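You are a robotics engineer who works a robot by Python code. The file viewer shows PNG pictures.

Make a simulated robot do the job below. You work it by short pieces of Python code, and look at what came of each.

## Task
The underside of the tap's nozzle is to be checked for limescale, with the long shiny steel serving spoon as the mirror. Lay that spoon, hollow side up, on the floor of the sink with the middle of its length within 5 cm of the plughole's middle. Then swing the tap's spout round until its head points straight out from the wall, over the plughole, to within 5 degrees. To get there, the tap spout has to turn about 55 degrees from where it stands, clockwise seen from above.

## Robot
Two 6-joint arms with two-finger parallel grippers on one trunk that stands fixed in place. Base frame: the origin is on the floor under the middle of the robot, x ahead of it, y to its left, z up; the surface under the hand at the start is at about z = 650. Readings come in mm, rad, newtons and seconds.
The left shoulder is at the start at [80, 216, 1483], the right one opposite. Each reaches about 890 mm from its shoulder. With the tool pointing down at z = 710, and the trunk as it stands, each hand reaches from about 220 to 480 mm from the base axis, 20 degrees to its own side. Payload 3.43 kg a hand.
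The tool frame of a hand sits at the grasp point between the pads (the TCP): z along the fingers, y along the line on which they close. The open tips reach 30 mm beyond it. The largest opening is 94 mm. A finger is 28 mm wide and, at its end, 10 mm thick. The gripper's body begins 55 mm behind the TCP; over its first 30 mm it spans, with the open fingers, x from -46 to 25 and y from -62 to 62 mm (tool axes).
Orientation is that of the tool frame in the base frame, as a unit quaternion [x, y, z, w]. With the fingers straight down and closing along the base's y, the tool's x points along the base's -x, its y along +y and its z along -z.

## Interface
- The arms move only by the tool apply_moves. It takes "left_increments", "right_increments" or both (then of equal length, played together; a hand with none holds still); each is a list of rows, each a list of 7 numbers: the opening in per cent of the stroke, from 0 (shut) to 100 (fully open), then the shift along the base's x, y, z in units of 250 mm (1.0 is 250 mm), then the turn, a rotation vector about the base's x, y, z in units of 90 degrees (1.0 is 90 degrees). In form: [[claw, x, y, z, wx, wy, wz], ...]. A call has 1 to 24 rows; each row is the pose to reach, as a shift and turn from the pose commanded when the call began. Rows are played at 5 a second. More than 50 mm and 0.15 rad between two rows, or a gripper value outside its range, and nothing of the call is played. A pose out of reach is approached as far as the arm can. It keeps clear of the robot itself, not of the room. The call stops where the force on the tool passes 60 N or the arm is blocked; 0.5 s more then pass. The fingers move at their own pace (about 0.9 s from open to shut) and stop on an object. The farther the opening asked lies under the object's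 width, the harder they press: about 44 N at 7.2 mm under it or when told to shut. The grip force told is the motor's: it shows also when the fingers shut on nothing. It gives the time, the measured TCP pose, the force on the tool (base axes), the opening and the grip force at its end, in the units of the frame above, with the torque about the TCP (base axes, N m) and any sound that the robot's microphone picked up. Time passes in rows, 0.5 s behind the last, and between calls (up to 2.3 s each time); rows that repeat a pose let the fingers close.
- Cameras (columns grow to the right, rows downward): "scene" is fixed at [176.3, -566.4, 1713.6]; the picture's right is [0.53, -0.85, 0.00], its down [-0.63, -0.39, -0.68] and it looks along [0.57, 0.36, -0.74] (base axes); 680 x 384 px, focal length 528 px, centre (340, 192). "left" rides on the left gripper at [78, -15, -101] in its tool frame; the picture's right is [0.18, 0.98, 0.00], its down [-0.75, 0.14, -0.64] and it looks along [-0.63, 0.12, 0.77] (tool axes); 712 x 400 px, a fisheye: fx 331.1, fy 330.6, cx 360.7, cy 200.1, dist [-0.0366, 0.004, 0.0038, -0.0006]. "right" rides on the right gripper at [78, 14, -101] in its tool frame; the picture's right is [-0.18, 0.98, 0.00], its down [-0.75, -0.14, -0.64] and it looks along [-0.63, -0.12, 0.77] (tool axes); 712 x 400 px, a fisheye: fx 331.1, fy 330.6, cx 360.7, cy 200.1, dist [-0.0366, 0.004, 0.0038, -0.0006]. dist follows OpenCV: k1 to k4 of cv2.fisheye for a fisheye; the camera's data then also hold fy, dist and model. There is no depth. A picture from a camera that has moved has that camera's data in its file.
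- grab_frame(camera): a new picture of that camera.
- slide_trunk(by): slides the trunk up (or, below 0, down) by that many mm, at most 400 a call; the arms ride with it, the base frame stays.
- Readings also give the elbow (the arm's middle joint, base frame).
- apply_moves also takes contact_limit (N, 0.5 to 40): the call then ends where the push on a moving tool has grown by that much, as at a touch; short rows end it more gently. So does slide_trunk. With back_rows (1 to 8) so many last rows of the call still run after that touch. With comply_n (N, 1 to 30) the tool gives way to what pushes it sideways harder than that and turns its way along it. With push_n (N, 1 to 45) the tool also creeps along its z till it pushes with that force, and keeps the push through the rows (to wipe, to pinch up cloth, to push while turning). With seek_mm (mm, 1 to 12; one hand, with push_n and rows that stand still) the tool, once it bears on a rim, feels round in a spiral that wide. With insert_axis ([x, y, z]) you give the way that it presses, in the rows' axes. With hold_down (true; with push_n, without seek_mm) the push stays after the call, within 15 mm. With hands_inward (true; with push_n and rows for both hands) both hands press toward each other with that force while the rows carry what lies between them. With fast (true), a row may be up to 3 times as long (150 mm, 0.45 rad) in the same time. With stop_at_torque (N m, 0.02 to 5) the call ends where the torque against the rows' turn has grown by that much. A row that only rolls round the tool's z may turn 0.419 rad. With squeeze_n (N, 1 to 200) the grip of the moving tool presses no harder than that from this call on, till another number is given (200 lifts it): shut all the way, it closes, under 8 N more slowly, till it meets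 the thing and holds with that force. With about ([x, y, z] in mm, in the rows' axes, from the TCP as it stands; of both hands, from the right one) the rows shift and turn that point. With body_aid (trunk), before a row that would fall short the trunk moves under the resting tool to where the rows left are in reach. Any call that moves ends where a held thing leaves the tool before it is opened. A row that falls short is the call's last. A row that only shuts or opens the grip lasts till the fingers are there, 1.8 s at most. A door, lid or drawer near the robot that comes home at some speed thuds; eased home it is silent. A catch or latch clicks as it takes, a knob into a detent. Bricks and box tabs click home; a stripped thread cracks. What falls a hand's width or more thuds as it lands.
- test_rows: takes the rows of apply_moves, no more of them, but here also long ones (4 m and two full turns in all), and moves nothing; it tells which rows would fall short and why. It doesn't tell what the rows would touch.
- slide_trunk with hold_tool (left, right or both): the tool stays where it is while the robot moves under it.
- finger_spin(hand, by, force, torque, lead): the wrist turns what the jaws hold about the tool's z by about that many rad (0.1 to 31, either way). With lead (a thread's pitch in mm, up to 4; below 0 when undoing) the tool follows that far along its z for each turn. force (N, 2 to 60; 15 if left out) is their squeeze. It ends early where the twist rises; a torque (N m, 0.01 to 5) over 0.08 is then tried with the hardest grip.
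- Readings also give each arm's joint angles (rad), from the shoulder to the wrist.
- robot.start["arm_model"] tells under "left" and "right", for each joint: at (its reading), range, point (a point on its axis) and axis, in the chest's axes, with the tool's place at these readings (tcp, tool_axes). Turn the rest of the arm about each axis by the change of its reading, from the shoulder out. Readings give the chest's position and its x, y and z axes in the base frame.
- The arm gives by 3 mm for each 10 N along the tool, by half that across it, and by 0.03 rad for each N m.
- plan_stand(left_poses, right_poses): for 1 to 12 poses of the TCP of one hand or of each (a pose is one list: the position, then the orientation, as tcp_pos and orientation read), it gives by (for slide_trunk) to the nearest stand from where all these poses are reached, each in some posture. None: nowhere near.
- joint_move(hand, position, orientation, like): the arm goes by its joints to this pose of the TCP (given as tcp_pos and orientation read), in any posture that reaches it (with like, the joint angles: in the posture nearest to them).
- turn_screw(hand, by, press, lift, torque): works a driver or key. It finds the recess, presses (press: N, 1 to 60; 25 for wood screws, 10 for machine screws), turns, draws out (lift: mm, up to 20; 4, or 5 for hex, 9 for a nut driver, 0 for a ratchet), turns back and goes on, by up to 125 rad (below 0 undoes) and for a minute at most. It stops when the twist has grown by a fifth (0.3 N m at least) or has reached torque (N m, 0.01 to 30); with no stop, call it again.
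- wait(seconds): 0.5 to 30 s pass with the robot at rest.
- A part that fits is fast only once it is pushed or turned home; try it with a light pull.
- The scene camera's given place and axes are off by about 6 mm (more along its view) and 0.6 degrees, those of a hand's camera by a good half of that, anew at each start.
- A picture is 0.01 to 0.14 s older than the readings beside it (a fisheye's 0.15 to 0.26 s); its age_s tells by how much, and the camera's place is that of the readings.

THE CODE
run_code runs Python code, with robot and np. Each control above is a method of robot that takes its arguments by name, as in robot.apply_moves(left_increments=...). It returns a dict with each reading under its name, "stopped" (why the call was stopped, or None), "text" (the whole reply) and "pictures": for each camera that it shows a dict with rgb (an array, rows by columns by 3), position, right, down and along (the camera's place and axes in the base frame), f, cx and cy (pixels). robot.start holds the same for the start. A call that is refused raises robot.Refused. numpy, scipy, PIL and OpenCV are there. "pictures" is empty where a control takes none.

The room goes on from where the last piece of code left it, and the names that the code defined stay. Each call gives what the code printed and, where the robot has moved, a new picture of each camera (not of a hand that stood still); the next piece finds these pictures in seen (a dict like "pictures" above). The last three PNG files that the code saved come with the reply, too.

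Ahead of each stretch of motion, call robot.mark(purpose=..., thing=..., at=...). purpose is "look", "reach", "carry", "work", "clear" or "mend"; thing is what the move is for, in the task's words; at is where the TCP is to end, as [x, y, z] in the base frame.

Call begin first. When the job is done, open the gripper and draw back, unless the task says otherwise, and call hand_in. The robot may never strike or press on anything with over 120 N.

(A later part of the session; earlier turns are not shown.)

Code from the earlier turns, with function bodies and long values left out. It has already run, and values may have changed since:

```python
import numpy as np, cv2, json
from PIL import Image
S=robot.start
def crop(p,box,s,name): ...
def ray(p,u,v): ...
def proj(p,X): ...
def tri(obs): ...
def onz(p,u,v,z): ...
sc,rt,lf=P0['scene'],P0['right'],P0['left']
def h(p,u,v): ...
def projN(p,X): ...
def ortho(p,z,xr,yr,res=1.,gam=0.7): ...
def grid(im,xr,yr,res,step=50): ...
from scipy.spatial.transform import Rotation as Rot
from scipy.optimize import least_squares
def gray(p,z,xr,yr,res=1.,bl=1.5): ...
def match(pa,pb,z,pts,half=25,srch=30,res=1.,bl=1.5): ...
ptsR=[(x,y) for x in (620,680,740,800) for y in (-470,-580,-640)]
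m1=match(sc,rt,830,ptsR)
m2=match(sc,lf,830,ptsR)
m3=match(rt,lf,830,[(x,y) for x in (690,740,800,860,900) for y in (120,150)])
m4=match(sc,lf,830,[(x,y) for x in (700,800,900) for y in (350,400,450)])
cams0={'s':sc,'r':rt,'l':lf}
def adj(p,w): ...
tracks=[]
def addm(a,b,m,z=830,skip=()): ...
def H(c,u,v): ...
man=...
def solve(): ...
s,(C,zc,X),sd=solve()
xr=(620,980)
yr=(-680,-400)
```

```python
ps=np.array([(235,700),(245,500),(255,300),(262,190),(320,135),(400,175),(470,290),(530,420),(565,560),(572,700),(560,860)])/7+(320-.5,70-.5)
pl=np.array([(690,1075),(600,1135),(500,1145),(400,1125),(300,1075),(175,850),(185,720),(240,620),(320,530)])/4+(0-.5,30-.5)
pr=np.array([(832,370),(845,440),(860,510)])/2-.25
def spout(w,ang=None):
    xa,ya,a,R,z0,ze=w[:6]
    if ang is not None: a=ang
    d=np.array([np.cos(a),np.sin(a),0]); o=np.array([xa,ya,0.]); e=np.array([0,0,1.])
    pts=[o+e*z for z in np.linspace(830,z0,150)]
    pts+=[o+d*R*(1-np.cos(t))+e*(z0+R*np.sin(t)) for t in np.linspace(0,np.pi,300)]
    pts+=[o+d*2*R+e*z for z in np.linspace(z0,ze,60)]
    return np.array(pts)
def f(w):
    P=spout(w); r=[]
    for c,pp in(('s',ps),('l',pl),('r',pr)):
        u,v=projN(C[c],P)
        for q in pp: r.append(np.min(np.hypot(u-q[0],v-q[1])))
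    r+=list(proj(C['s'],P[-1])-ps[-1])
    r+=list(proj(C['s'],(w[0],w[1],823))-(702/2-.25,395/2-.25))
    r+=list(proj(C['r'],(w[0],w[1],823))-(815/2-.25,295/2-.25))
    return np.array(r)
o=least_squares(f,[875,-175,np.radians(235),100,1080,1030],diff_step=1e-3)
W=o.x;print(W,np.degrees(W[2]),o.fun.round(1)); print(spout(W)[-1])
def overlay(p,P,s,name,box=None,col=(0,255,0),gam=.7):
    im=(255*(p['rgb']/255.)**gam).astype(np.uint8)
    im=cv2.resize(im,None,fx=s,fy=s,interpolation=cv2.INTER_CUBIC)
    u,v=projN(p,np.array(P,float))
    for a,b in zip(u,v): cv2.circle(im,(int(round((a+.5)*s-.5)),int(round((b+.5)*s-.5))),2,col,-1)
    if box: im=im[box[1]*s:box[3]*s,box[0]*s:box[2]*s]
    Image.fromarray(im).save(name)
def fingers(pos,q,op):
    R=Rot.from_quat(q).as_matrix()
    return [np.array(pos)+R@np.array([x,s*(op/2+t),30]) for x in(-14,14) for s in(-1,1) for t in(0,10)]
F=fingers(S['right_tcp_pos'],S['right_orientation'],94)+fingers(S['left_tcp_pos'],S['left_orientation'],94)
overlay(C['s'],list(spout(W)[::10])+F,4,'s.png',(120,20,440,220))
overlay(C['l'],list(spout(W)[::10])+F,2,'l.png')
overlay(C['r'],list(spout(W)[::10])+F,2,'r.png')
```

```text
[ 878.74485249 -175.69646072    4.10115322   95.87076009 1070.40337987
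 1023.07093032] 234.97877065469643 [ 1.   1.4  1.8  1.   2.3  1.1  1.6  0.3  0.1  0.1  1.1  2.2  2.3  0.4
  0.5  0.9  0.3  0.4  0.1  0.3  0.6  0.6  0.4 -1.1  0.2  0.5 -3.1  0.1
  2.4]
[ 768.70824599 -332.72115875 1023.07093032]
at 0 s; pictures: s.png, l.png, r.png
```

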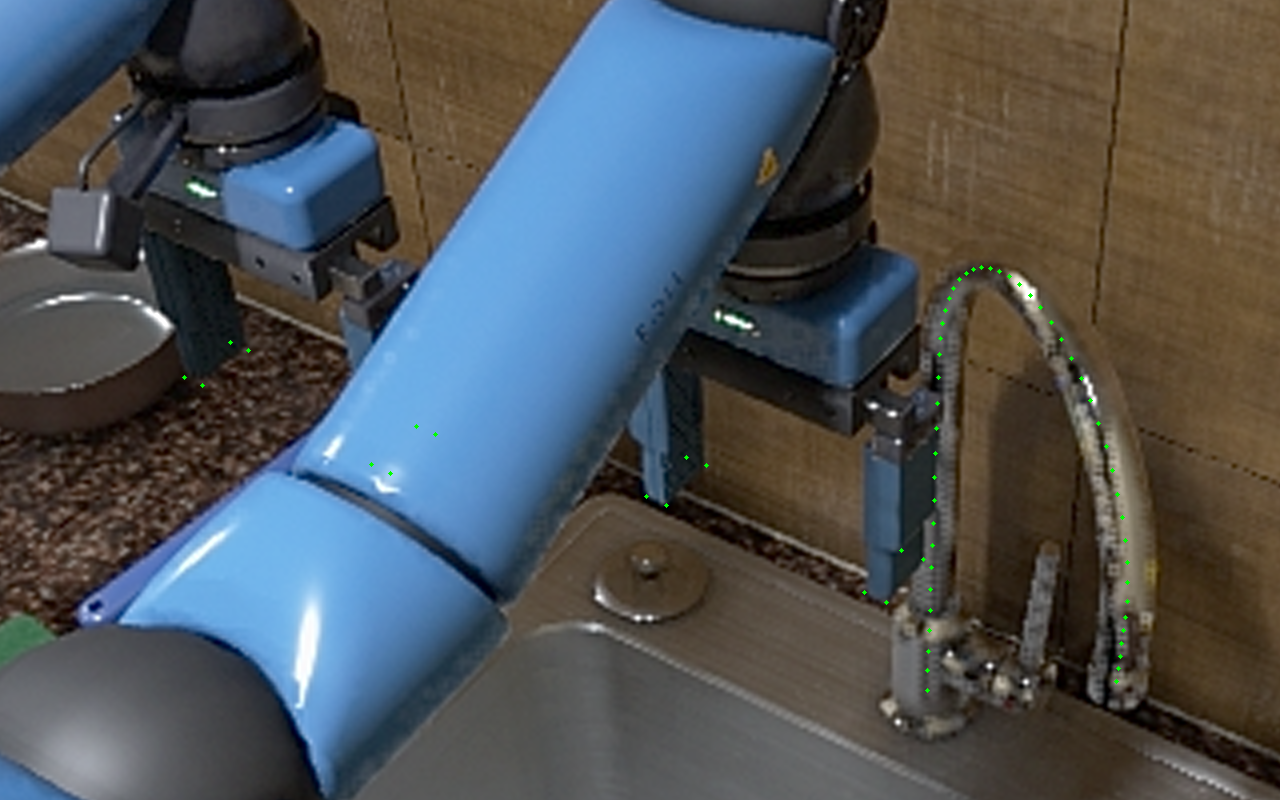

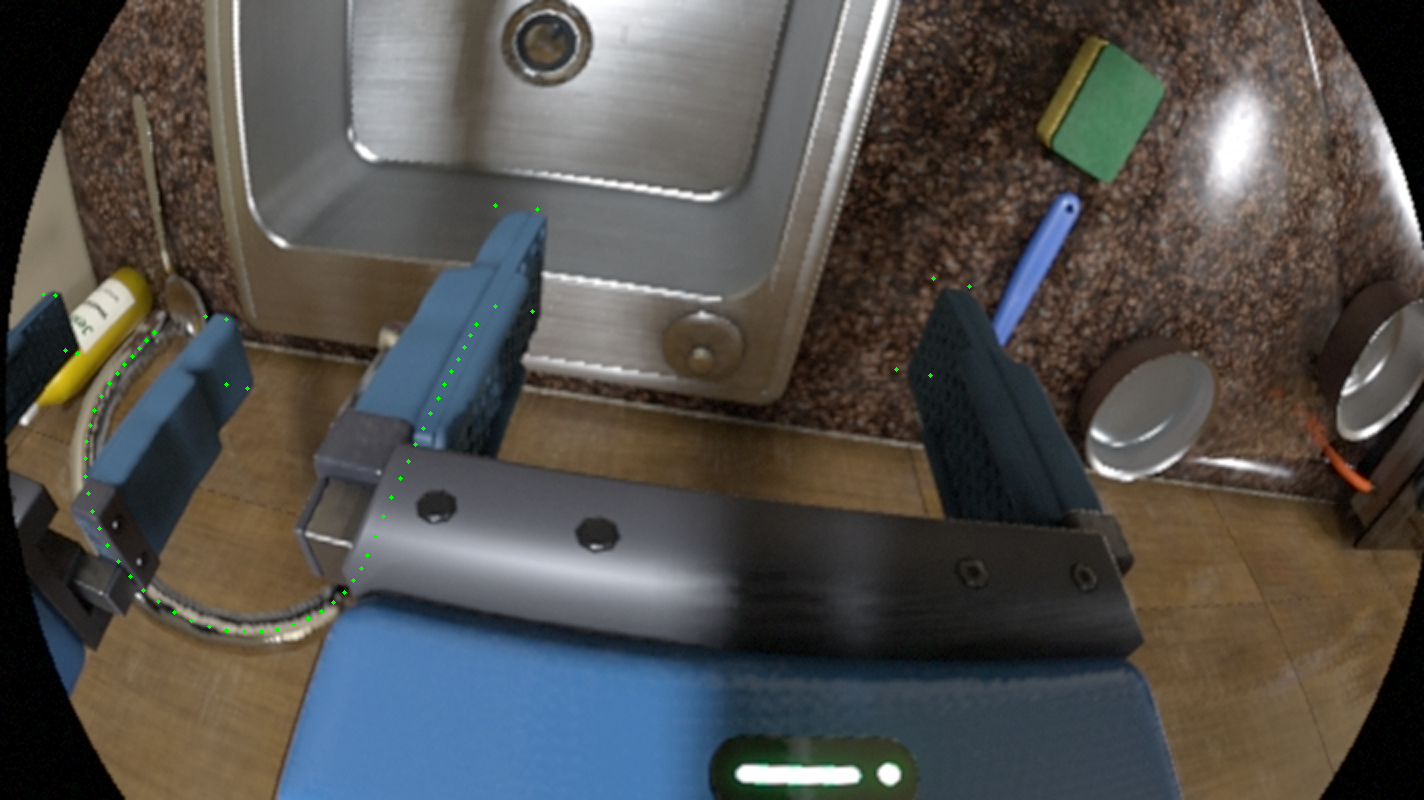

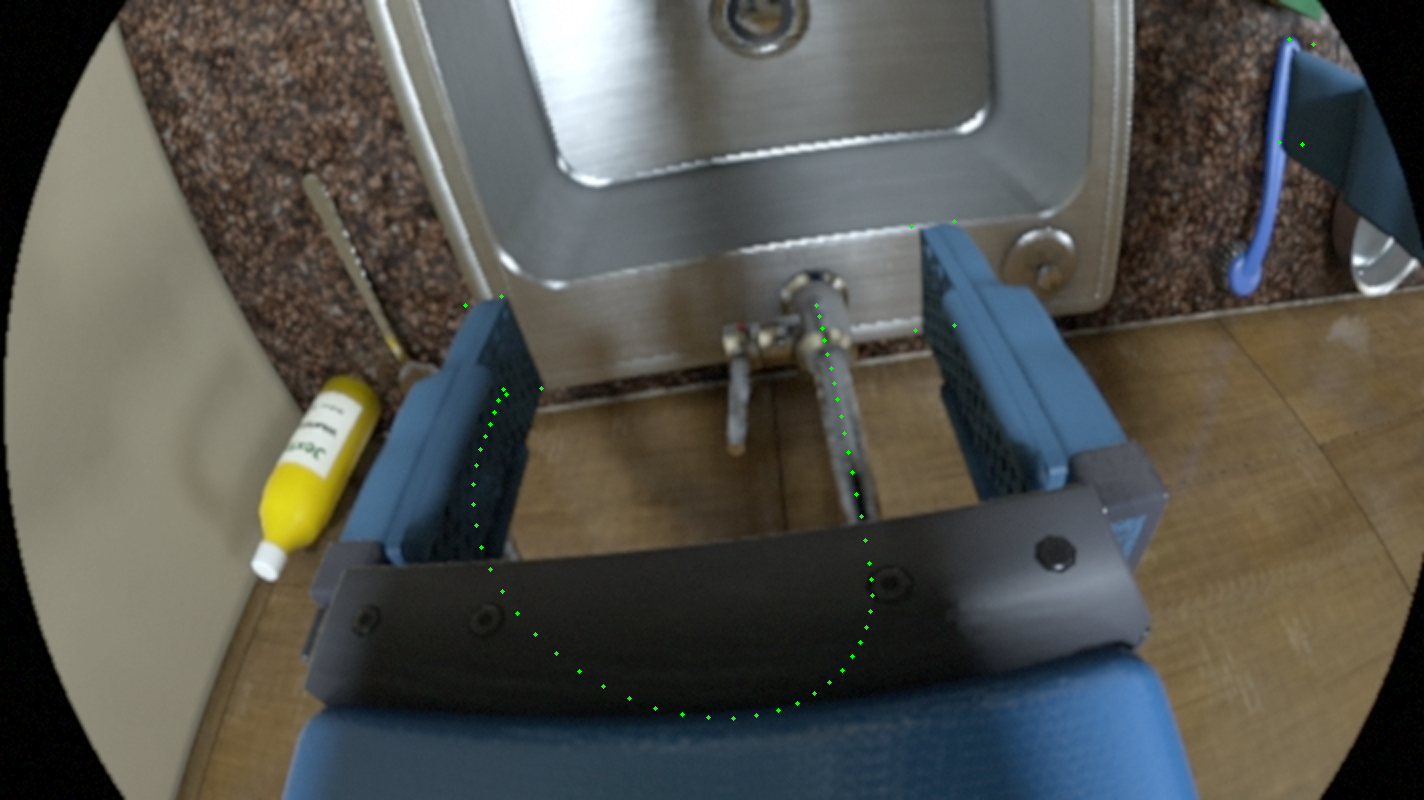

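```python
AM=S['arm_model']
def fk(hand,q,chest):
    m=AM[hand]; R=np.eye(3); t=np.zeros(3); pts=[]
    for i in range(7):
        p=np.array(m['point'][i]); pts.append(R@p+t+chest)
        a=np.array(m['axis'][i])
        if np.linalg.norm(a)<.5: continue
        Ri=Rot.from_rotvec(a/np.linalg.norm(a)*(q[i]-m['at'][i])).as_matrix()
        t=R@(p-Ri@p)+t; R=R@Ri
    return R@np.array(m['tcp'])+t+chest, R@np.array(m['tool_axes']).T, pts
def ik(hand,pos,Rm,chest,q0):
    m=AM[hand]; idx=[0,1,3,4,5,6]; lo=np.array([m['range'][i][0] for i in idx]); hi=np.array([m['range'][i][1] for i in idx])
    def full(x): q=np.zeros(7); q[idx]=x; return q
    def f(x):
        p,R,_=fk(hand,full(x),chest); return np.r_[p-pos,200*Rot.from_matrix(R@Rm.T).as_rotvec()]
    o=least_squares(f,np.clip(np.array(q0)[idx],lo+1e-4,hi-1e-4),bounds=(lo,hi))
    return full(o.x),np.linalg.norm(o.fun)
R0=Rot.from_quat([0,1,0,0])
def ori(head,tilt): return Rot.from_euler('z',head,degrees=True)*Rot.from_euler('y',-tilt,degrees=True)*R0
print(ori(0,35).as_matrix().round(2))
print('counter edge',onz(C['s'],50,307,zc),onz(C['s'],155,382,zc))
print('side wall',onz(C['s'],1192/2,556/2,zc),onz(C['s'],1122/2,765/2,zc))
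print('back wall',onz(C['s'],1192/2,556/2,zc),onz(C['s'],830/2,398/2,zc),onz(C['s'],240/2,137/2,zc))
xr=(300,1000);yr=(-750,300)
Image.fromarray(grid(ortho(C['s'],820,xr,yr,1.),xr,yr,1.)).save('s.png')
q0=S['right_joint angles']
for tilt in (30,35,40):
  for sh in (1120,1150,1180):
    ch=np.array([0,-1,sh])
    q,e=ik('right',np.array([770,-538,850.]),ori(7.6,tilt).as_matrix(),ch,q0); pts=fk('right',q,ch)[2]
    print('pick',tilt,sh,round(e,1),q.round(2),pts[3].round(),pts[5].round())
    q,e=ik('right',np.array([675,-210,685.]),ori(90,tilt).as_matrix(),ch,q); pts=fk('right',q,ch)[2]
    print('  place',tilt,sh,round(e,1),q.round(2),pts[3].round(),pts[5].round())
```

```text
[[-0.82  0.    0.57]
 [ 0.    1.    0.  ]
 [-0.57  0.   -0.82]]
counter edge [330.4 168.2 813.4] [ 329.7 -107.8  813.4]
side wall [ 952.8 -706.8  813.4] [ 700.8 -707.5  813.4]
back wall [ 952.8 -706.8  813.4] [ 950.8 -302.5  813.4] [952.1 651.3 813.4]
pick 30 1120 0.0 [ 0.52  1.31  0.    0.26  0.34 -1.16 -0.72] [ 392. -395. 1064.] [ 668. -552. 1028.]
  place 30 1120 0.0 [ 0.16  0.8   0.    0.79  0.52 -1.67 -1.7 ] [ 361. -262.  893.] [ 675. -313.  863.]
pick 30 1150 3.5 [ 0.52  1.29  0.    0.22  0.35 -1.09 -0.74] [ 391. -394. 1085.] [ 664. -549. 1027.]
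  place 30 1150 9.1 [ 0.16  1.11  0.    0.03  0.54 -1.32 -1.93] [ 416. -271. 1023.] [ 687. -315.  858.]
pick 30 1180 8.1 [ 0.52  1.24  0.    0.22  0.35 -1.03 -0.76] [ 388. -392. 1099.] [ 659. -545. 1027.]
  place 30 1180 0.0 [ 0.16  0.91  0.    0.38  0.52 -1.4  -1.85] [ 384. -266.  987.] [ 675. -313.  862.]
pick 35 1120 0.0 [ 0.53  1.15  0.    0.57  0.38 -1.24 -0.7 ] [ 378. -392. 1007.] [ 653. -554. 1018.]
  place 35 1120 0.0 [ 0.18  0.82  0.    0.73  0.6  -1.65 -1.74] [ 364. -270.  899.] [ 675. -328.  853.]
pick 35 1150 0.0 [ 0.53  1.16  0.    0.47  0.4  -1.15 -0.74] [ 378. -392. 1038.] [ 653. -554. 1018.]
  place 35 1150 0.0 [ 0.18  0.86  0.    0.55  0.6  -1.54 -1.82] [ 373. -271.  942.] [ 675. -328.  853.]
pick 35 1180 0.9 [ 0.53  1.23  0.    0.22  0.44 -0.99 -0.82] [ 385. -396. 1094.] [ 652. -553. 1018.]
  place 35 1180 3.3 [ 0.18  0.97  0.    0.22  0.61 -1.35 -1.94] [ 394. -275. 1007.] [ 671. -326.  855.]
pick 40 1120 0.0 [ 0.54  1.07  0.    0.7   0.44 -1.23 -0.71] [ 367. -391.  979.] [ 639. -555. 1007.]
  place 40 1120 0.0 [ 0.21  0.84  0.    0.64  0.68 -1.63 -1.79] [ 369. -277.  907.] [ 675. -342.  842.]
pick 40 1150 0.0 [ 0.54  1.06  0.    0.62  0.46 -1.15 -0.75] [ 366. -390. 1007.] [ 639. -555. 1007.]
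  place 40 1150 0.0 [ 0.21  0.93  0.    0.36  0.68 -1.49 -1.9 ] [ 386. -281.  964.] [ 675. -342.  842.]
pick 40 1180 0.0 [ 0.54  1.08  0.    0.5   0.48 -1.05 -0.8 ] [ 367. -391. 1041.] [ 639. -555. 1007.]
  place 40 1180 8.7 [ 0.21  0.96  0.    0.22  0.69 -1.37 -1.98] [ 391. -281. 1003.] [ 664. -338.  847.]
at 0 s; pictures: s.png
```

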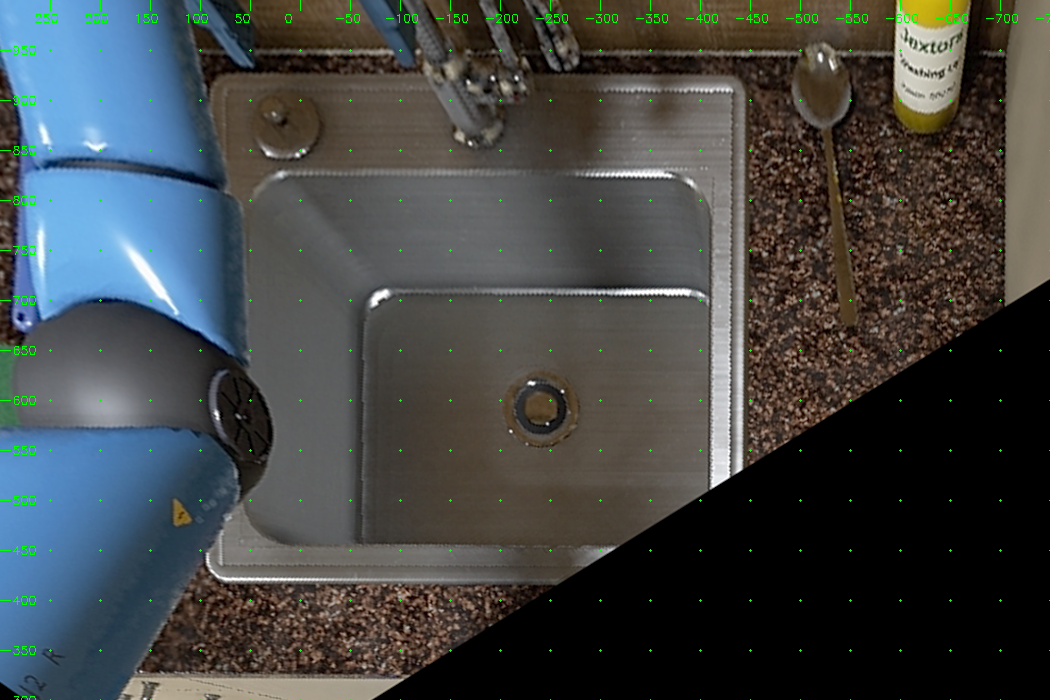

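```python
from scipy.spatial.transform import Slerp
from scipy.interpolate import PchipInterpolator
def ease(n):
    t=np.arange(1,n+1)/n
    return 0.6*(3*t**2-2*t**3)+0.4*t
def line(p0,r0,o0,p1,r1,o1,n):
    sl=Slerp([0,1],Rot.concatenate([r0,r1]))
    return [(np.array(p0)+(np.array(p1)-np.array(p0))*s,sl(min(s,1)),o0+(o1-o0)*s) for s in ease(n)]
def rows(path,p0,r0):
    return [[float(np.clip(o/94*100,0,100))]+list(map(float,(np.array(p)-p0)/250))+list(map(float,(r*r0.inv()).as_rotvec()/(np.pi/2))) for p,r,o in path]
def steps(path,p0,r0):
    ps=[np.array(p0)]+[p[0] for p in path]; rs=[r0]+[p[1] for p in path]
    return max(np.linalg.norm(a-b) for a,b in zip(ps,ps[1:])),max((a*b.inv()).magnitude() for a,b in zip(rs,rs[1:]))
def handpts(p,r,op):
    L=[[x,s*(op/2+t),z] for x in(-14,14) for s in(-1,1) for t in(0,12) for z in(30,0,-30,-55)]
    L+=[[x,y,z] for x in(-46,25) for y in(-65,-30,0,30,65) for z in(-55,-85,-120)]
    L+=[[x,y,z] for x in(60,100) for y in(-10,35) for z in(-85,-125)]
    L+=[[45*np.cos(a),45*np.sin(a),z] for a in np.arange(8)*np.pi/4 for z in(-150,-205,-240)]
    return np.array(p)+r.apply(L)
def cur(r,h): return np.array(r[h+'_tcp_pos'],float),Rot.from_quat(r[h+'_orientation'])
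pR,rR=cur(S,'right'); pL,rL=cur(S,'left')
DZ=333; HEAD=7.6; TILT=33
pre=np.array([745,-541,925.])
n=12
pathR=line(pR,rR,94,pre+(0,0,DZ),ori(HEAD,TILT),45,n)
pathL=line(pL,rL,94,(640,130,1290),ori(0,20),94,n)
print(steps(pathR,pR,rR),steps(pathL,pL,rL))
SP=spout(W)
print([round(float(np.min(np.linalg.norm(handpts(*x)[:,None]-SP[None],axis=2)))-12) for x in pathR])
ch=np.array(S['chest position'])
for hname,pa in(('right',pathR),('left',pathL)):
    q,e=ik(hname,pa[-1][0],pa[-1][1].as_matrix(),ch,S[hname+'_joint angles']); print(q.round(2),e,fk(hname,q,ch)[2][3])
t=robot.test_rows(left_increments=rows(pathL,pL,rL),right_increments=rows(pathR,pR,rR)); print(t['text'])
```

```text
(np.float64(37.04280036827975), 0.06357384899517053) (np.float64(20.052012758413568), 0.037573060285989085)
[71, 62, 58, 62, 57, 61, 81, 110, 140, 167, 188, 203]
[ 0.55  1.1   0.    0.83  0.35 -1.47 -0.63] 2.5762070048072887e-11 [ 369.64925847 -394.03699506 1352.58588043]
[-0.17  0.71  0.    1.77 -0.07 -2.01  0.12] 31.739235192340473 [ 339.10111072  169.08117323 1231.89186185]
left hand would fall short: row 2, 3, 4, 5, 6, 7, 8, 9, 10, 11, 12 (row 2: joint 5 at its end (1 is at the shoulder); short by 14.0 mm and 0.017 rad; no clear posture reaches the last pose from here; it does with the tool turned by [0.0, -0.262, 0.0] rad about the base axes; with body_aid the robot looks for a place from which the rows are in reach)
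at 0 s; pictures: scene
```

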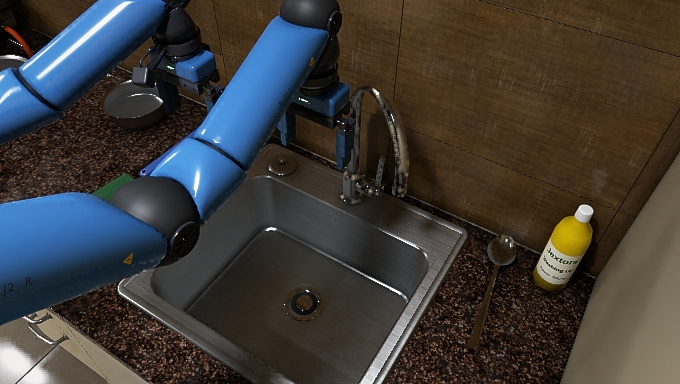

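```python
pathL=line(pL,rL,94,(730,110,1290),ori(-5,20),94,n)
q,e=ik('left',pathL[-1][0],pathL[-1][1].as_matrix(),ch,S['left_joint angles']); print(q.round(2),e,fk('left',q,ch)[2][3])
t=robot.test_rows(left_increments=rows(pathL,pL,rL),right_increments=rows(pathR,pR,rR)); print(t['text'])
```

```text
[-0.17  0.97  0.    1.29 -0.03 -1.91  0.07] 6.060042122270493e-12 [ 395.20221426  160.97338955 1309.60219839]
every row is in reach
at 0 s; pictures: scene
```

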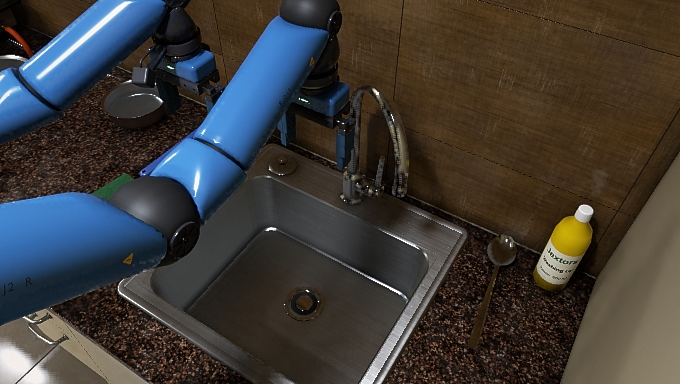

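```python
robot.mark(purpose="reach",thing="long shiny steel serving spoon",at=[770,-538,850])
r1=robot.apply_moves(left_increments=rows(pathL,pL,rL),right_increments=rows(pathR,pR,rR)); print(r1['text'])
P1=r1['pictures']
```

```text
time: 3.5
left_tcp_pos: [729.9, 110.1, 1291.3]
left_orientation: [0.041, 0.984, -0.006, 0.171]
left_contact_force: [0.3, 0.2, -0.2]
left_ft_torque: [-0.01, 0.01, 0.02]
left_opening: 94.1
left_grip_force: 0.0
left_joint angles: [-0.171, 0.976, 0.0, 1.288, -0.031, -1.92, 0.07]
left_elbow: [396.2, 158.9, 1308.8]
right_tcp_pos: [744.3, -541.8, 1258.7]
right_orientation: [-0.065, 0.956, 0.017, 0.284]
right_contact_force: [0.7, -0.1, 0.0]
right_ft_torque: [-0.03, -0.03, 0.01]
right_opening: 44.9
right_grip_force: 0.1
right_joint angles: [0.552, 1.1, 0.0, 0.84, 0.353, -1.48, -0.635]
right_elbow: [371.8, -395.0, 1351.1]
left joints allow a turn about the tool's z of: [2.967, -2.793]
right joints allow a turn about the tool's z of: [3.491, -2.269]
trunk travel left (down, up): [-814.0, 26.0]
chest position: [0.1, -1.5, 1483.3]
chest axes: [[1.0, 0.0, -0.0003], [0.0, 1.0, 0.0003], [0.0003, -0.0003, 1.0]]
at 4 s; pictures: scene, right, left
```

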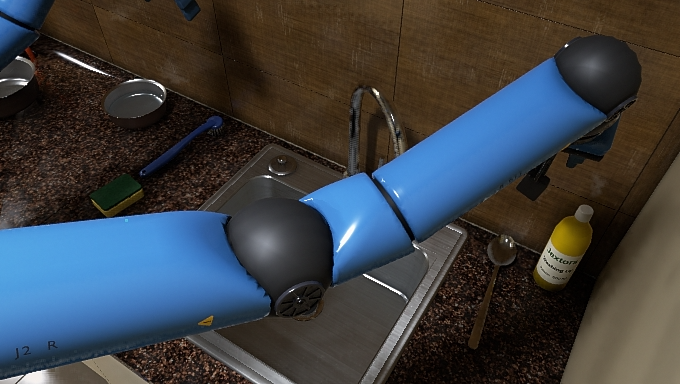

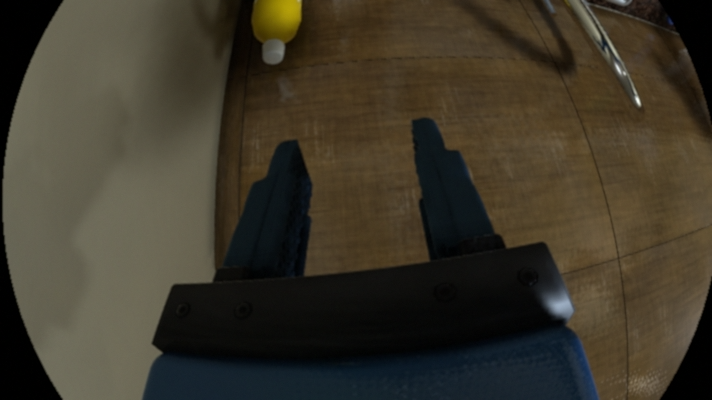

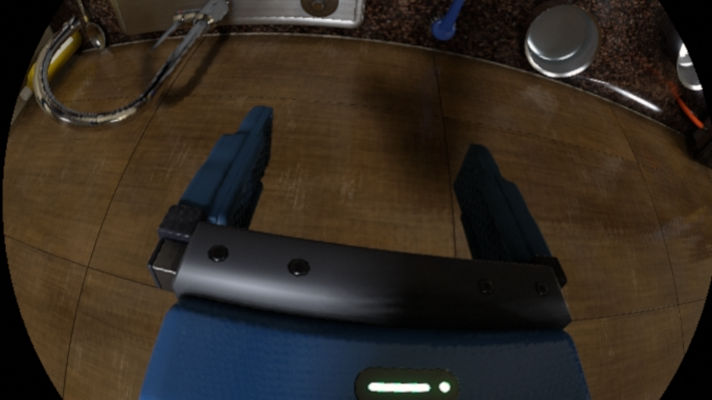

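```python
r2=robot.slide_trunk(by=-333); print(r2['text'])
P2={c:robot.grab_frame(camera=c)['pictures'][c] for c in('scene','right','left')}
crop(P2['right'],(180,0,540,240),4,'r.png')
```

```text
time: 8.0
left_tcp_pos: [730.2, 109.6, 958.7]
left_orientation: [0.04, 0.984, -0.006, 0.172]
left_contact_force: [0.4, 0.7, 0.1]
left_ft_torque: [0.0, -0.01, -0.01]
left_opening: 94.1
left_grip_force: 0.1
left_joint angles: [-0.171, 0.974, 0.0, 1.288, -0.031, -1.916, 0.07]
left_elbow: [393.9, 160.1, 979.3]
right_tcp_pos: [742.9, -541.3, 927.0]
right_orientation: [-0.065, 0.956, 0.017, 0.284]
right_contact_force: [-0.5, -0.4, 0.2]
right_ft_torque: [-0.01, 0.0, -0.04]
right_opening: 44.9
right_grip_force: 0.0
right_joint angles: [0.55, 1.098, 0.0, 0.841, 0.353, -1.478, -0.635]
right_elbow: [368.2, -390.9, 1019.8]
trunk travel left (down, up): [-481.0, 359.0]
chest position: [0.2, -0.0, 1151.0]
chest axes: [[1.0, 0.0, -0.0002], [0.0, 1.0, 0.0001], [0.0002, -0.0001, 1.0]]
at 8 s; pictures: scene, right, left, r.png
```

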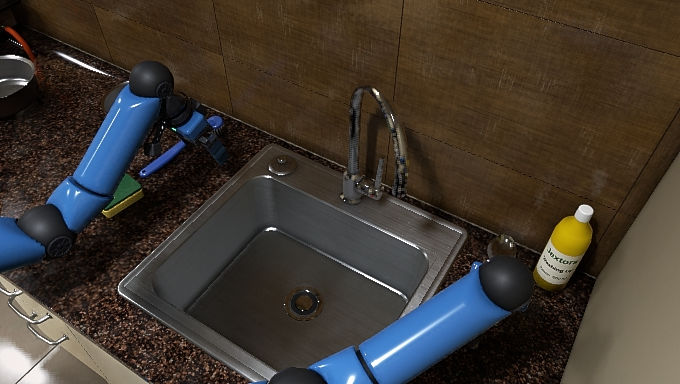

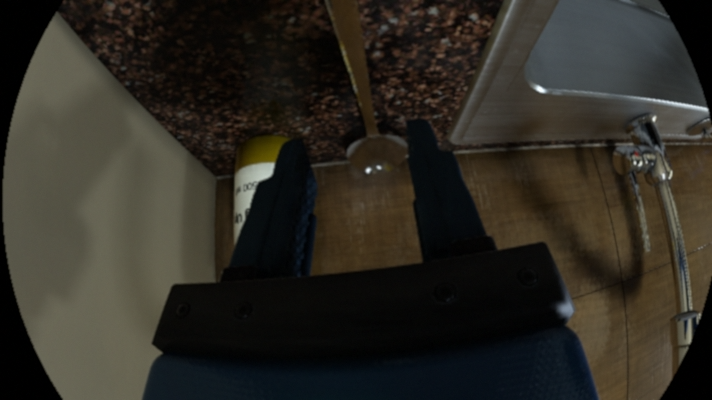

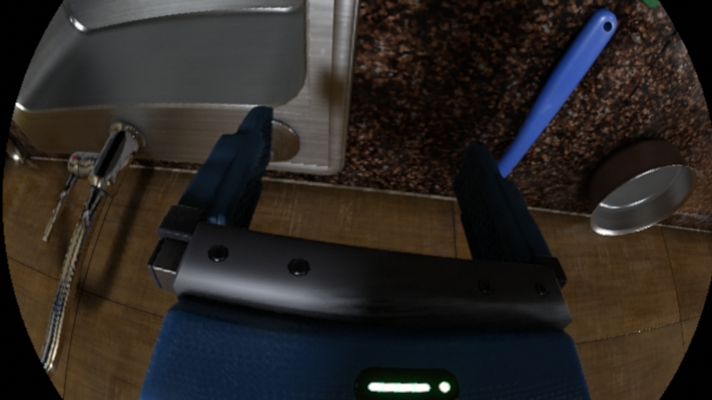

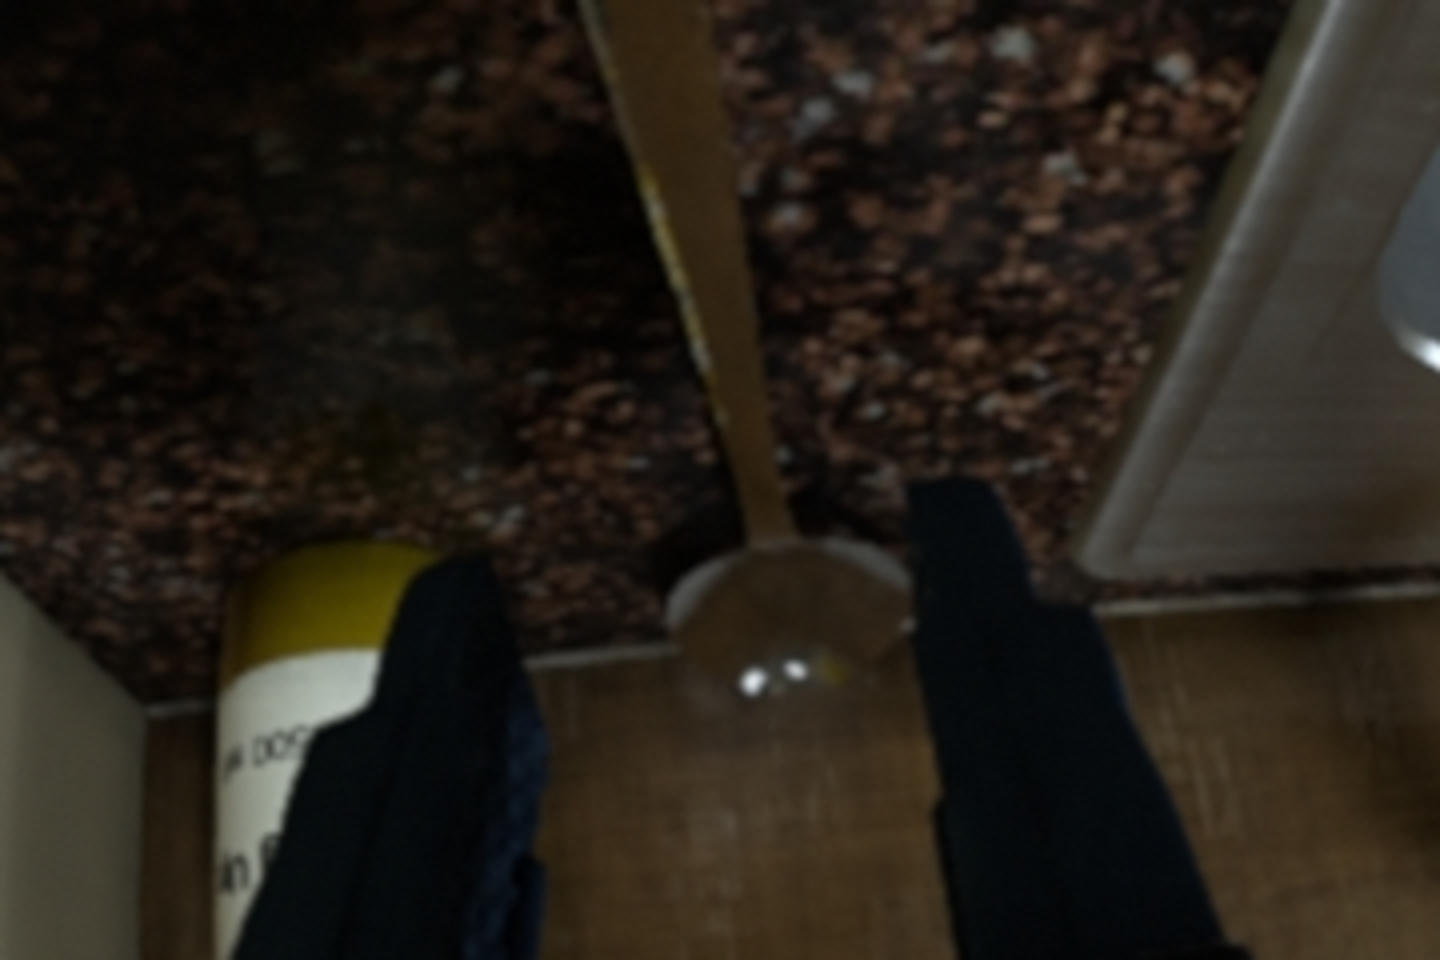

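```python
views={'s':(sc,'s',None),'r':(rt,'r',cur(S,'right')[1]),'l':(lf,'l',cur(S,'left')[1]),
 'r1':(P1['right'],'r',cur(r1,'right')[1]),'l1':(P1['left'],'l',cur(r1,'left')[1]),
 'r2':(P2['right'],'r',cur(r2,'right')[1]),'l2':(P2['left'],'l',cur(r2,'left')[1])}
def build(w,vw=None):
    out={}
    for i,(k,(p,m,R)) in enumerate(views.items()):
        j='srl'.index(m); ww=w[6*j:6*j+6].copy()
        if R is not None:
            ww=np.r_[R.apply(ww[:3]),R.apply(ww[3:])]
            if vw is not None: ww=ww+vw[i]
        out[k]=adj(p,ww)
    return out
w18=s.x[:18].copy()
for j in(1,2): w18[6*j:6*j+3]=R0.inv().apply(w18[6*j:6*j+3]); w18[6*j+3:6*j+6]=R0.inv().apply(w18[6*j+3:6*j+6])
V=build(w18)
def addm2(a,b,pts,z,half=20,srch=12,bl=1.2,th=.6):
    m=match(V[a],V[b],z,pts,half,srch,1.,bl); print(a,b,[tuple(round(float(v),2) for v in x) for x in m])
    for (x,y,dx,dy,c) in m:
        if c<th: continue
        tracks.append(dict(obs=[(a,)+tuple(proj(V[a],(x,y,z))),(b,)+tuple(proj(V[b],(x+dx,y+dy,z)))],plane=True,s=0.4,s2=1.0))
addm2('s','r2',[(x,y) for x in(760,800,840) for y in(-485,-590,-640)],zc)
addm2('r','r2',[(x,y) for x in(760,800) for y in(-485,-590,-640)],zc)
addm2('l','l2',[(x,y) for x in(760,800) for y in(130,170,330,380)],zc)
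addm2('l','l1',[(x,y) for x in(910,) for y in(130,170,330,380)],zc)
```

```text
Traceback (most recent call last):
  File "code12", line 3, in <module>
    'r1':(P1['right'],'r',cur(r1,'right')[1]),'l1':(P1['left'],'l',cur(r1,'left')[1]),
          ~~^^^^^^^^^
KeyError: 'right'
at 8 s; pictures: none, as the robot has not moved
```

```python
views={'s':(sc,'s',None),'r':(rt,'r',cur(S,'right')[1]),'l':(lf,'l',cur(S,'left')[1]),
 'r2':(P2['right'],'r',cur(r2,'right')[1]),'l2':(P2['left'],'l',cur(r2,'left')[1])}
def build(w,vw=None):
    out={}
    for i,(k,(p,m,R)) in enumerate(views.items()):
        j='srl'.index(m); ww=w[6*j:6*j+6].copy()
        if R is not None:
            ww=np.r_[R.apply(ww[:3]),R.apply(ww[3:])]
            if vw is not None: ww=ww+vw[i]
        out[k]=adj(p,ww)
    return out
w18=s.x[:18].copy()
for j in(1,2): w18[6*j:6*j+3]=R0.inv().apply(w18[6*j:6*j+3]); w18[6*j+3:6*j+6]=R0.inv().apply(w18[6*j+3:6*j+6])
V=build(w18)
def addm2(a,b,pts,z,half=20,srch=12,bl=1.2,th=.6):
    m=match(V[a],V[b],z,pts,half,srch,1.,bl); print(a,b,[tuple(round(float(v),2) for v in x) for x in m])
    for (x,y,dx,dy,c) in m:
        if c<th: continue
        tracks.append(dict(obs=[(a,)+tuple(proj(V[a],(x,y,z))),(b,)+tuple(proj(V[b],(x+dx,y+dy,z)))],plane=True,s=0.5))
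addm2('s','r2',[(x,y) for x in(760,800,840) for y in(-485,-590,-640)],zc)
addm2('r','r2',[(x,y) for x in(760,800) for y in(-485,-590,-640)],zc)
addm2('l','l2',[(x,y) for x in(760,800) for y in(130,170,330,380)],zc)
print(P2['right']['position'],cur(r2,'right')[0]+cur(r2,'right')[1].apply([78,14,-101]))
```

```text
s r2 [(760.0, -485.0, 4.9, 5.2, 0.88), (760.0, -590.0, 4.9, 3.6, 0.87), (760.0, -640.0, 5.0, 3.0, 0.95), (800.0, -485.0, 5.4, 5.0, 0.93), (800.0, -590.0, 5.5, 3.7, 0.88), (800.0, -640.0, 5.6, 2.8, 0.9), (840.0, -485.0, 5.8, 4.9, 0.95), (840.0, -590.0, 5.7, 3.7, 0.81), (840.0, -640.0, 6.0, 2.8, 0.9)]
r r2 [(760.0, -485.0, 4.8, 5.2, 0.85), (760.0, -590.0, 4.8, 3.4, 0.78), (760.0, -640.0, 5.1, 2.8, 0.87), (800.0, -485.0, 5.4, 5.0, 0.91), (800.0, -590.0, 5.5, 3.2, 0.82), (800.0, -640.0, 5.7, 2.3, 0.84)]
l l2 [(760.0, 130.0, 1.7, 1.9, 0.89), (760.0, 170.0, 1.9, 3.0, 0.9), (760.0, 330.0, 1.7, 5.4, 0.9), (760.0, 380.0, 1.5, 6.2, 0.93), (800.0, 130.0, 2.4, 2.1, 0.88), (800.0, 170.0, 2.3, 2.8, 0.91), (800.0, 330.0, 2.3, 5.3, 0.93), (800.0, 380.0, 2.4, 6.1, 0.86)]
[ 623.6 -541.4  967.2] [ 621.60703008 -543.39327539  969.00754274]
at 8 s; pictures: none, as the robot has not moved
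```

```python
def solve2():
    V=build(w18); nv=len(views)
    X0=[tri([(V[c],u,v) for c,u,v in t['obs']])[0] for t in tracks]
    for x,t in zip(X0,tracks):
        if t['plane']: x[:]=onz(V[t['obs'][0][0]],*t['obs'][0][1:],zc)
    def unpack(w): return build(w[:18],w[19:19+6*nv].reshape(nv,6)),w[18],w[19+6*nv:].reshape(-1,3)
    def f(w):
        C,z,X=unpack(w); r=[]
        r+=list(w[:3]/4)+list(w[3:6]/0.007)
        for i in(6,12): r+=list(w[i:i+3]/2.5)+list(w[i+3:i+6]/0.005)
        r+=list((w[19:19+6*nv].reshape(nv,6)/[1,1,1,.002,.002,.002]).ravel())
        for t,x in zip(tracks,X):
            for c,u,v in t['obs']: r+=list((proj(C[c],x)-(u,v))/t['s'])
            if t['plane']: r.append((x[2]-z)/0.2)
        return np.array(r)
    w0=np.r_[w18,zc,np.zeros(6*nv),np.ravel(X0)]
    s=least_squares(f,w0,x_scale='jac',loss='soft_l1',max_nfev=40)
    return s,unpack(s.x),np.sqrt(np.diag(np.linalg.inv(s.jac.T@s.jac)))
s2,(V,zc,X),sd=solve2(); w18=s2.x[:18]
print(s2.cost,len(s2.fun),zc,sd[18]); print(w18.reshape(3,6).round(4)); print(s2.x[19:19+30].reshape(5,6).round(3))
for t,x in zip(tracks,X):
    if 'name' in t: print(t['name'],x.round(1))
xr=(640,980);yr=(-620,-450)
Image.fromarray(np.hstack([grid(ortho(V[c],zc+12,xr,yr,.4),xr,yr,.4,25) for c in ('s','r','l','r2')])).save('s.png')
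overlay(V['r2'],fingers(r2['right_tcp_pos'],r2['right_orientation'],45),4,'r.png',(180,0,540,240),gam=.5)
```

```text
8.698028323357114 361 817.9437235470592 2.163075166219365
[[ 4.3840e+00 -8.1670e-01 -2.4941e+00 -7.4000e-03 -2.6000e-03 -4.0000e-03]
 [ 6.2960e-01  1.2448e+00  4.3780e-01 -3.0000e-03 -2.0000e-03 -2.0000e-03]
 [ 1.3967e+00 -5.3710e-01 -4.4064e+00  7.2000e-03 -5.0000e-04 -2.4000e-03]]
[[-0.000e+00  0.000e+00 -0.000e+00  0.000e+00  0.000e+00  0.000e+00]
 [ 1.820e-01  4.510e-01 -1.730e-01  1.000e-03 -0.000e+00  1.000e-03]
 [-1.930e-01  5.520e-01  1.078e+00  0.000e+00 -0.000e+00  1.000e-03]
 [-2.620e-01 -2.800e-01 -6.500e-02  0.000e+00  0.000e+00 -0.000e+00]
 [ 7.900e-02 -7.020e-01 -3.930e-01 -1.000e-03  0.000e+00 -1.000e-03]]
plug [ 674.4 -173.2  645.2]
end [ 680.  -546.6  816.8]
neck [ 858.8 -522.3  838.6]
lever [ 882.  -239.7  973.1]
cap [ 904.  -618.8 1030.4]
at 8 s; pictures: s.png, r.png
```

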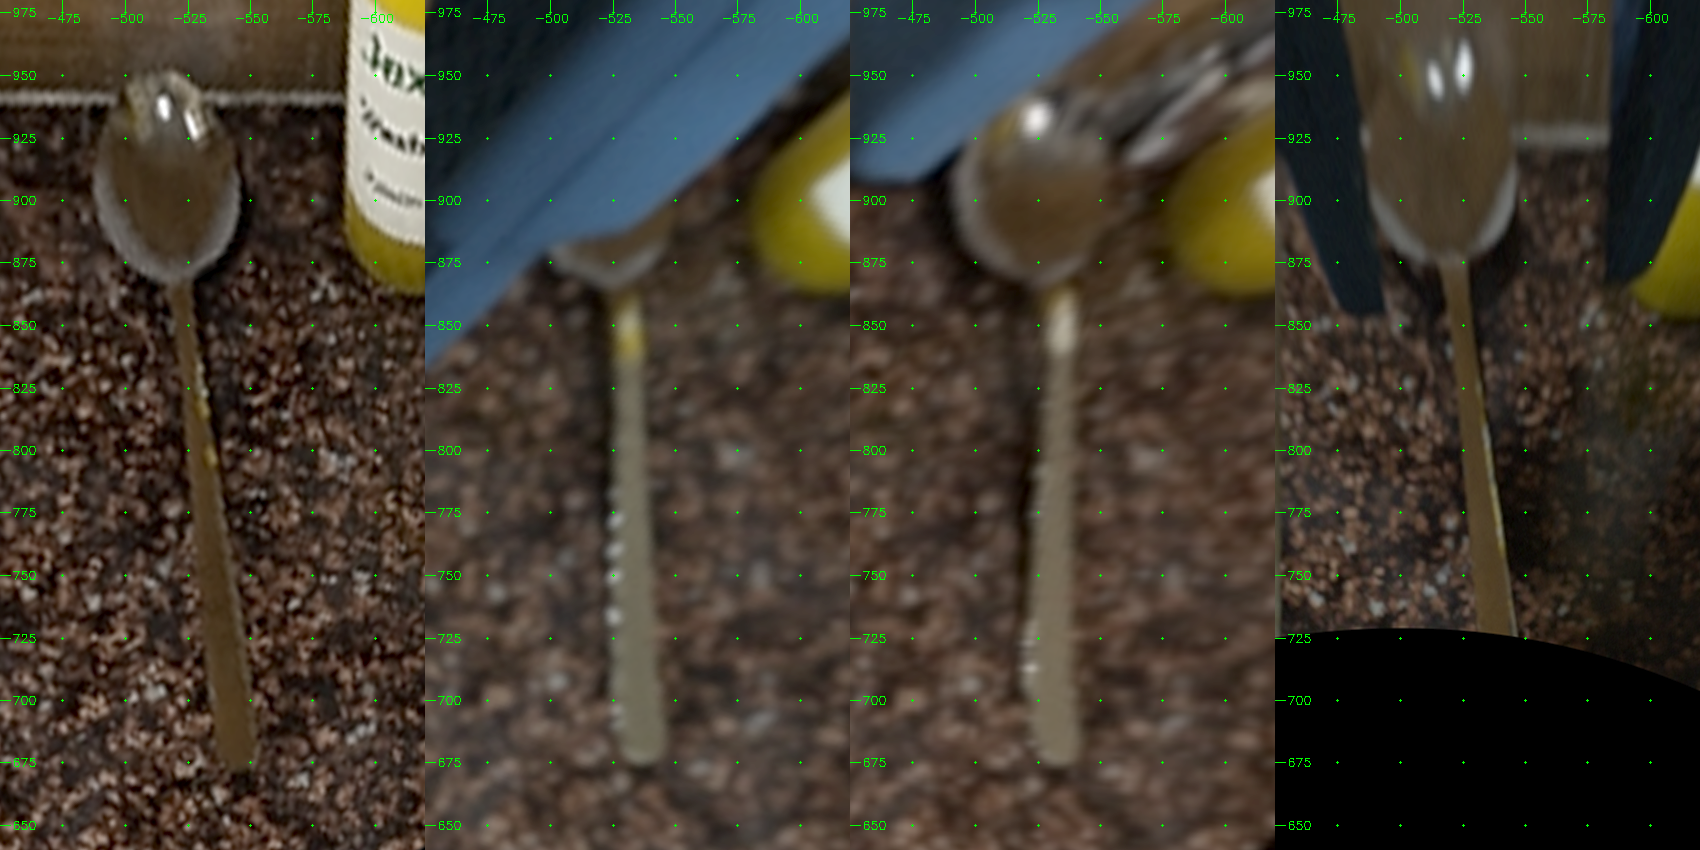

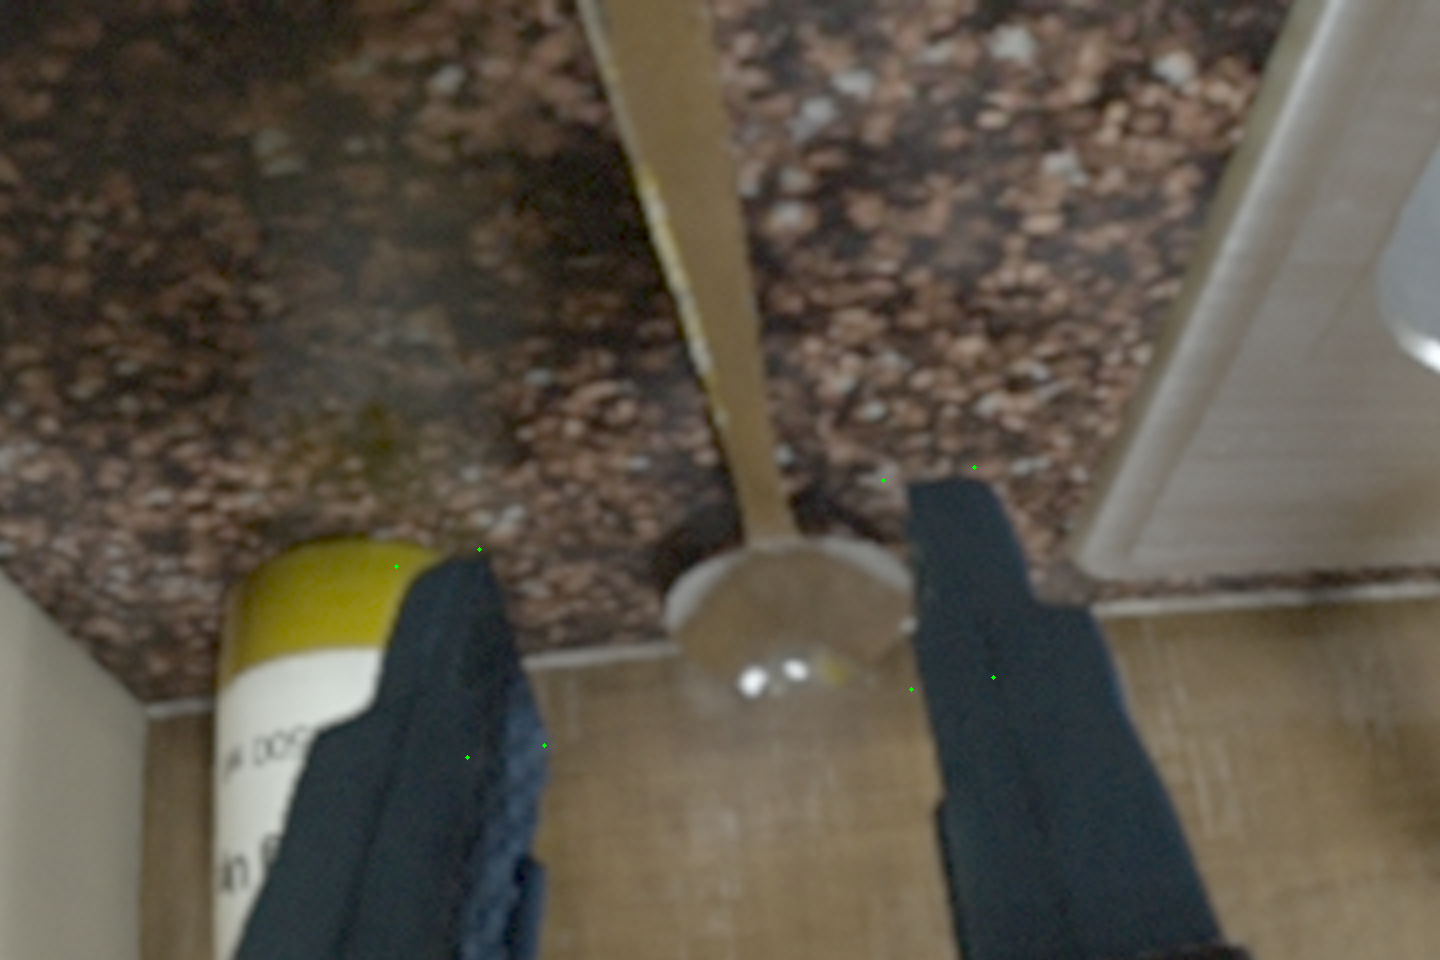

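```python
p0,r0=cur(r2,'right')
G=np.array([772,-534.8,860.]); RG=ori(7.0,35)
path=line(p0,r0,45,G,RG,36,6)
rw=rows(path,p0,r0)
print(robot.test_rows(right_increments=rw+rows([(G-(0,0,10),RG,36)],p0,r0))['text'])
t=robot.test_rows(right_increments=rw)
if 'every row is in reach' in t['text']:
    r3=robot.apply_moves(right_increments=rw); print(r3['text'])
    P3={c:robot.grab_frame(camera=c)['pictures'][c] for c in('scene','right')}
    overlay(P3['right'],fingers(r3['right_tcp_pos'],r3['right_orientation'],36),4,'r.png',(180,0,540,240),gam=.5)
```

```text
every row is in reach
time: 9.6
left_tcp_pos: [729.2, 110.1, 956.8]
left_orientation: [0.04, 0.984, -0.006, 0.172]
left_contact_force: [0.3, -0.4, -0.4]
left_ft_torque: [0.01, 0.0, 0.01]
left_opening: 94.1
left_grip_force: 0.1
left_joint angles: [-0.171, 0.972, 0.0, 1.286, -0.031, -1.915, 0.07]
left_elbow: [395.3, 159.5, 980.0]
right_tcp_pos: [772.3, -533.1, 857.5]
right_orientation: [-0.056, 0.953, 0.022, 0.297]
right_contact_force: [0.3, -0.6, 0.0]
right_ft_torque: [0.01, -0.02, 0.04]
right_opening: 35.7
right_grip_force: 0.1
right_joint angles: [0.524, 1.166, 0.0, 0.473, 0.386, -1.166, -0.709]
right_elbow: [380.9, -390.0, 1044.9]
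right joints allow a turn about the tool's z of: [3.665, -2.269]
trunk travel left (down, up): [-481.0, 359.0]
chest position: [0.5, -0.0, 1151.0]
chest axes: [[1.0, 0.0, -0.0004], [0.0, 1.0, 0.0001], [0.0004, -0.0001, 1.0]]
at 10 s; pictures: scene, right, r.png
```

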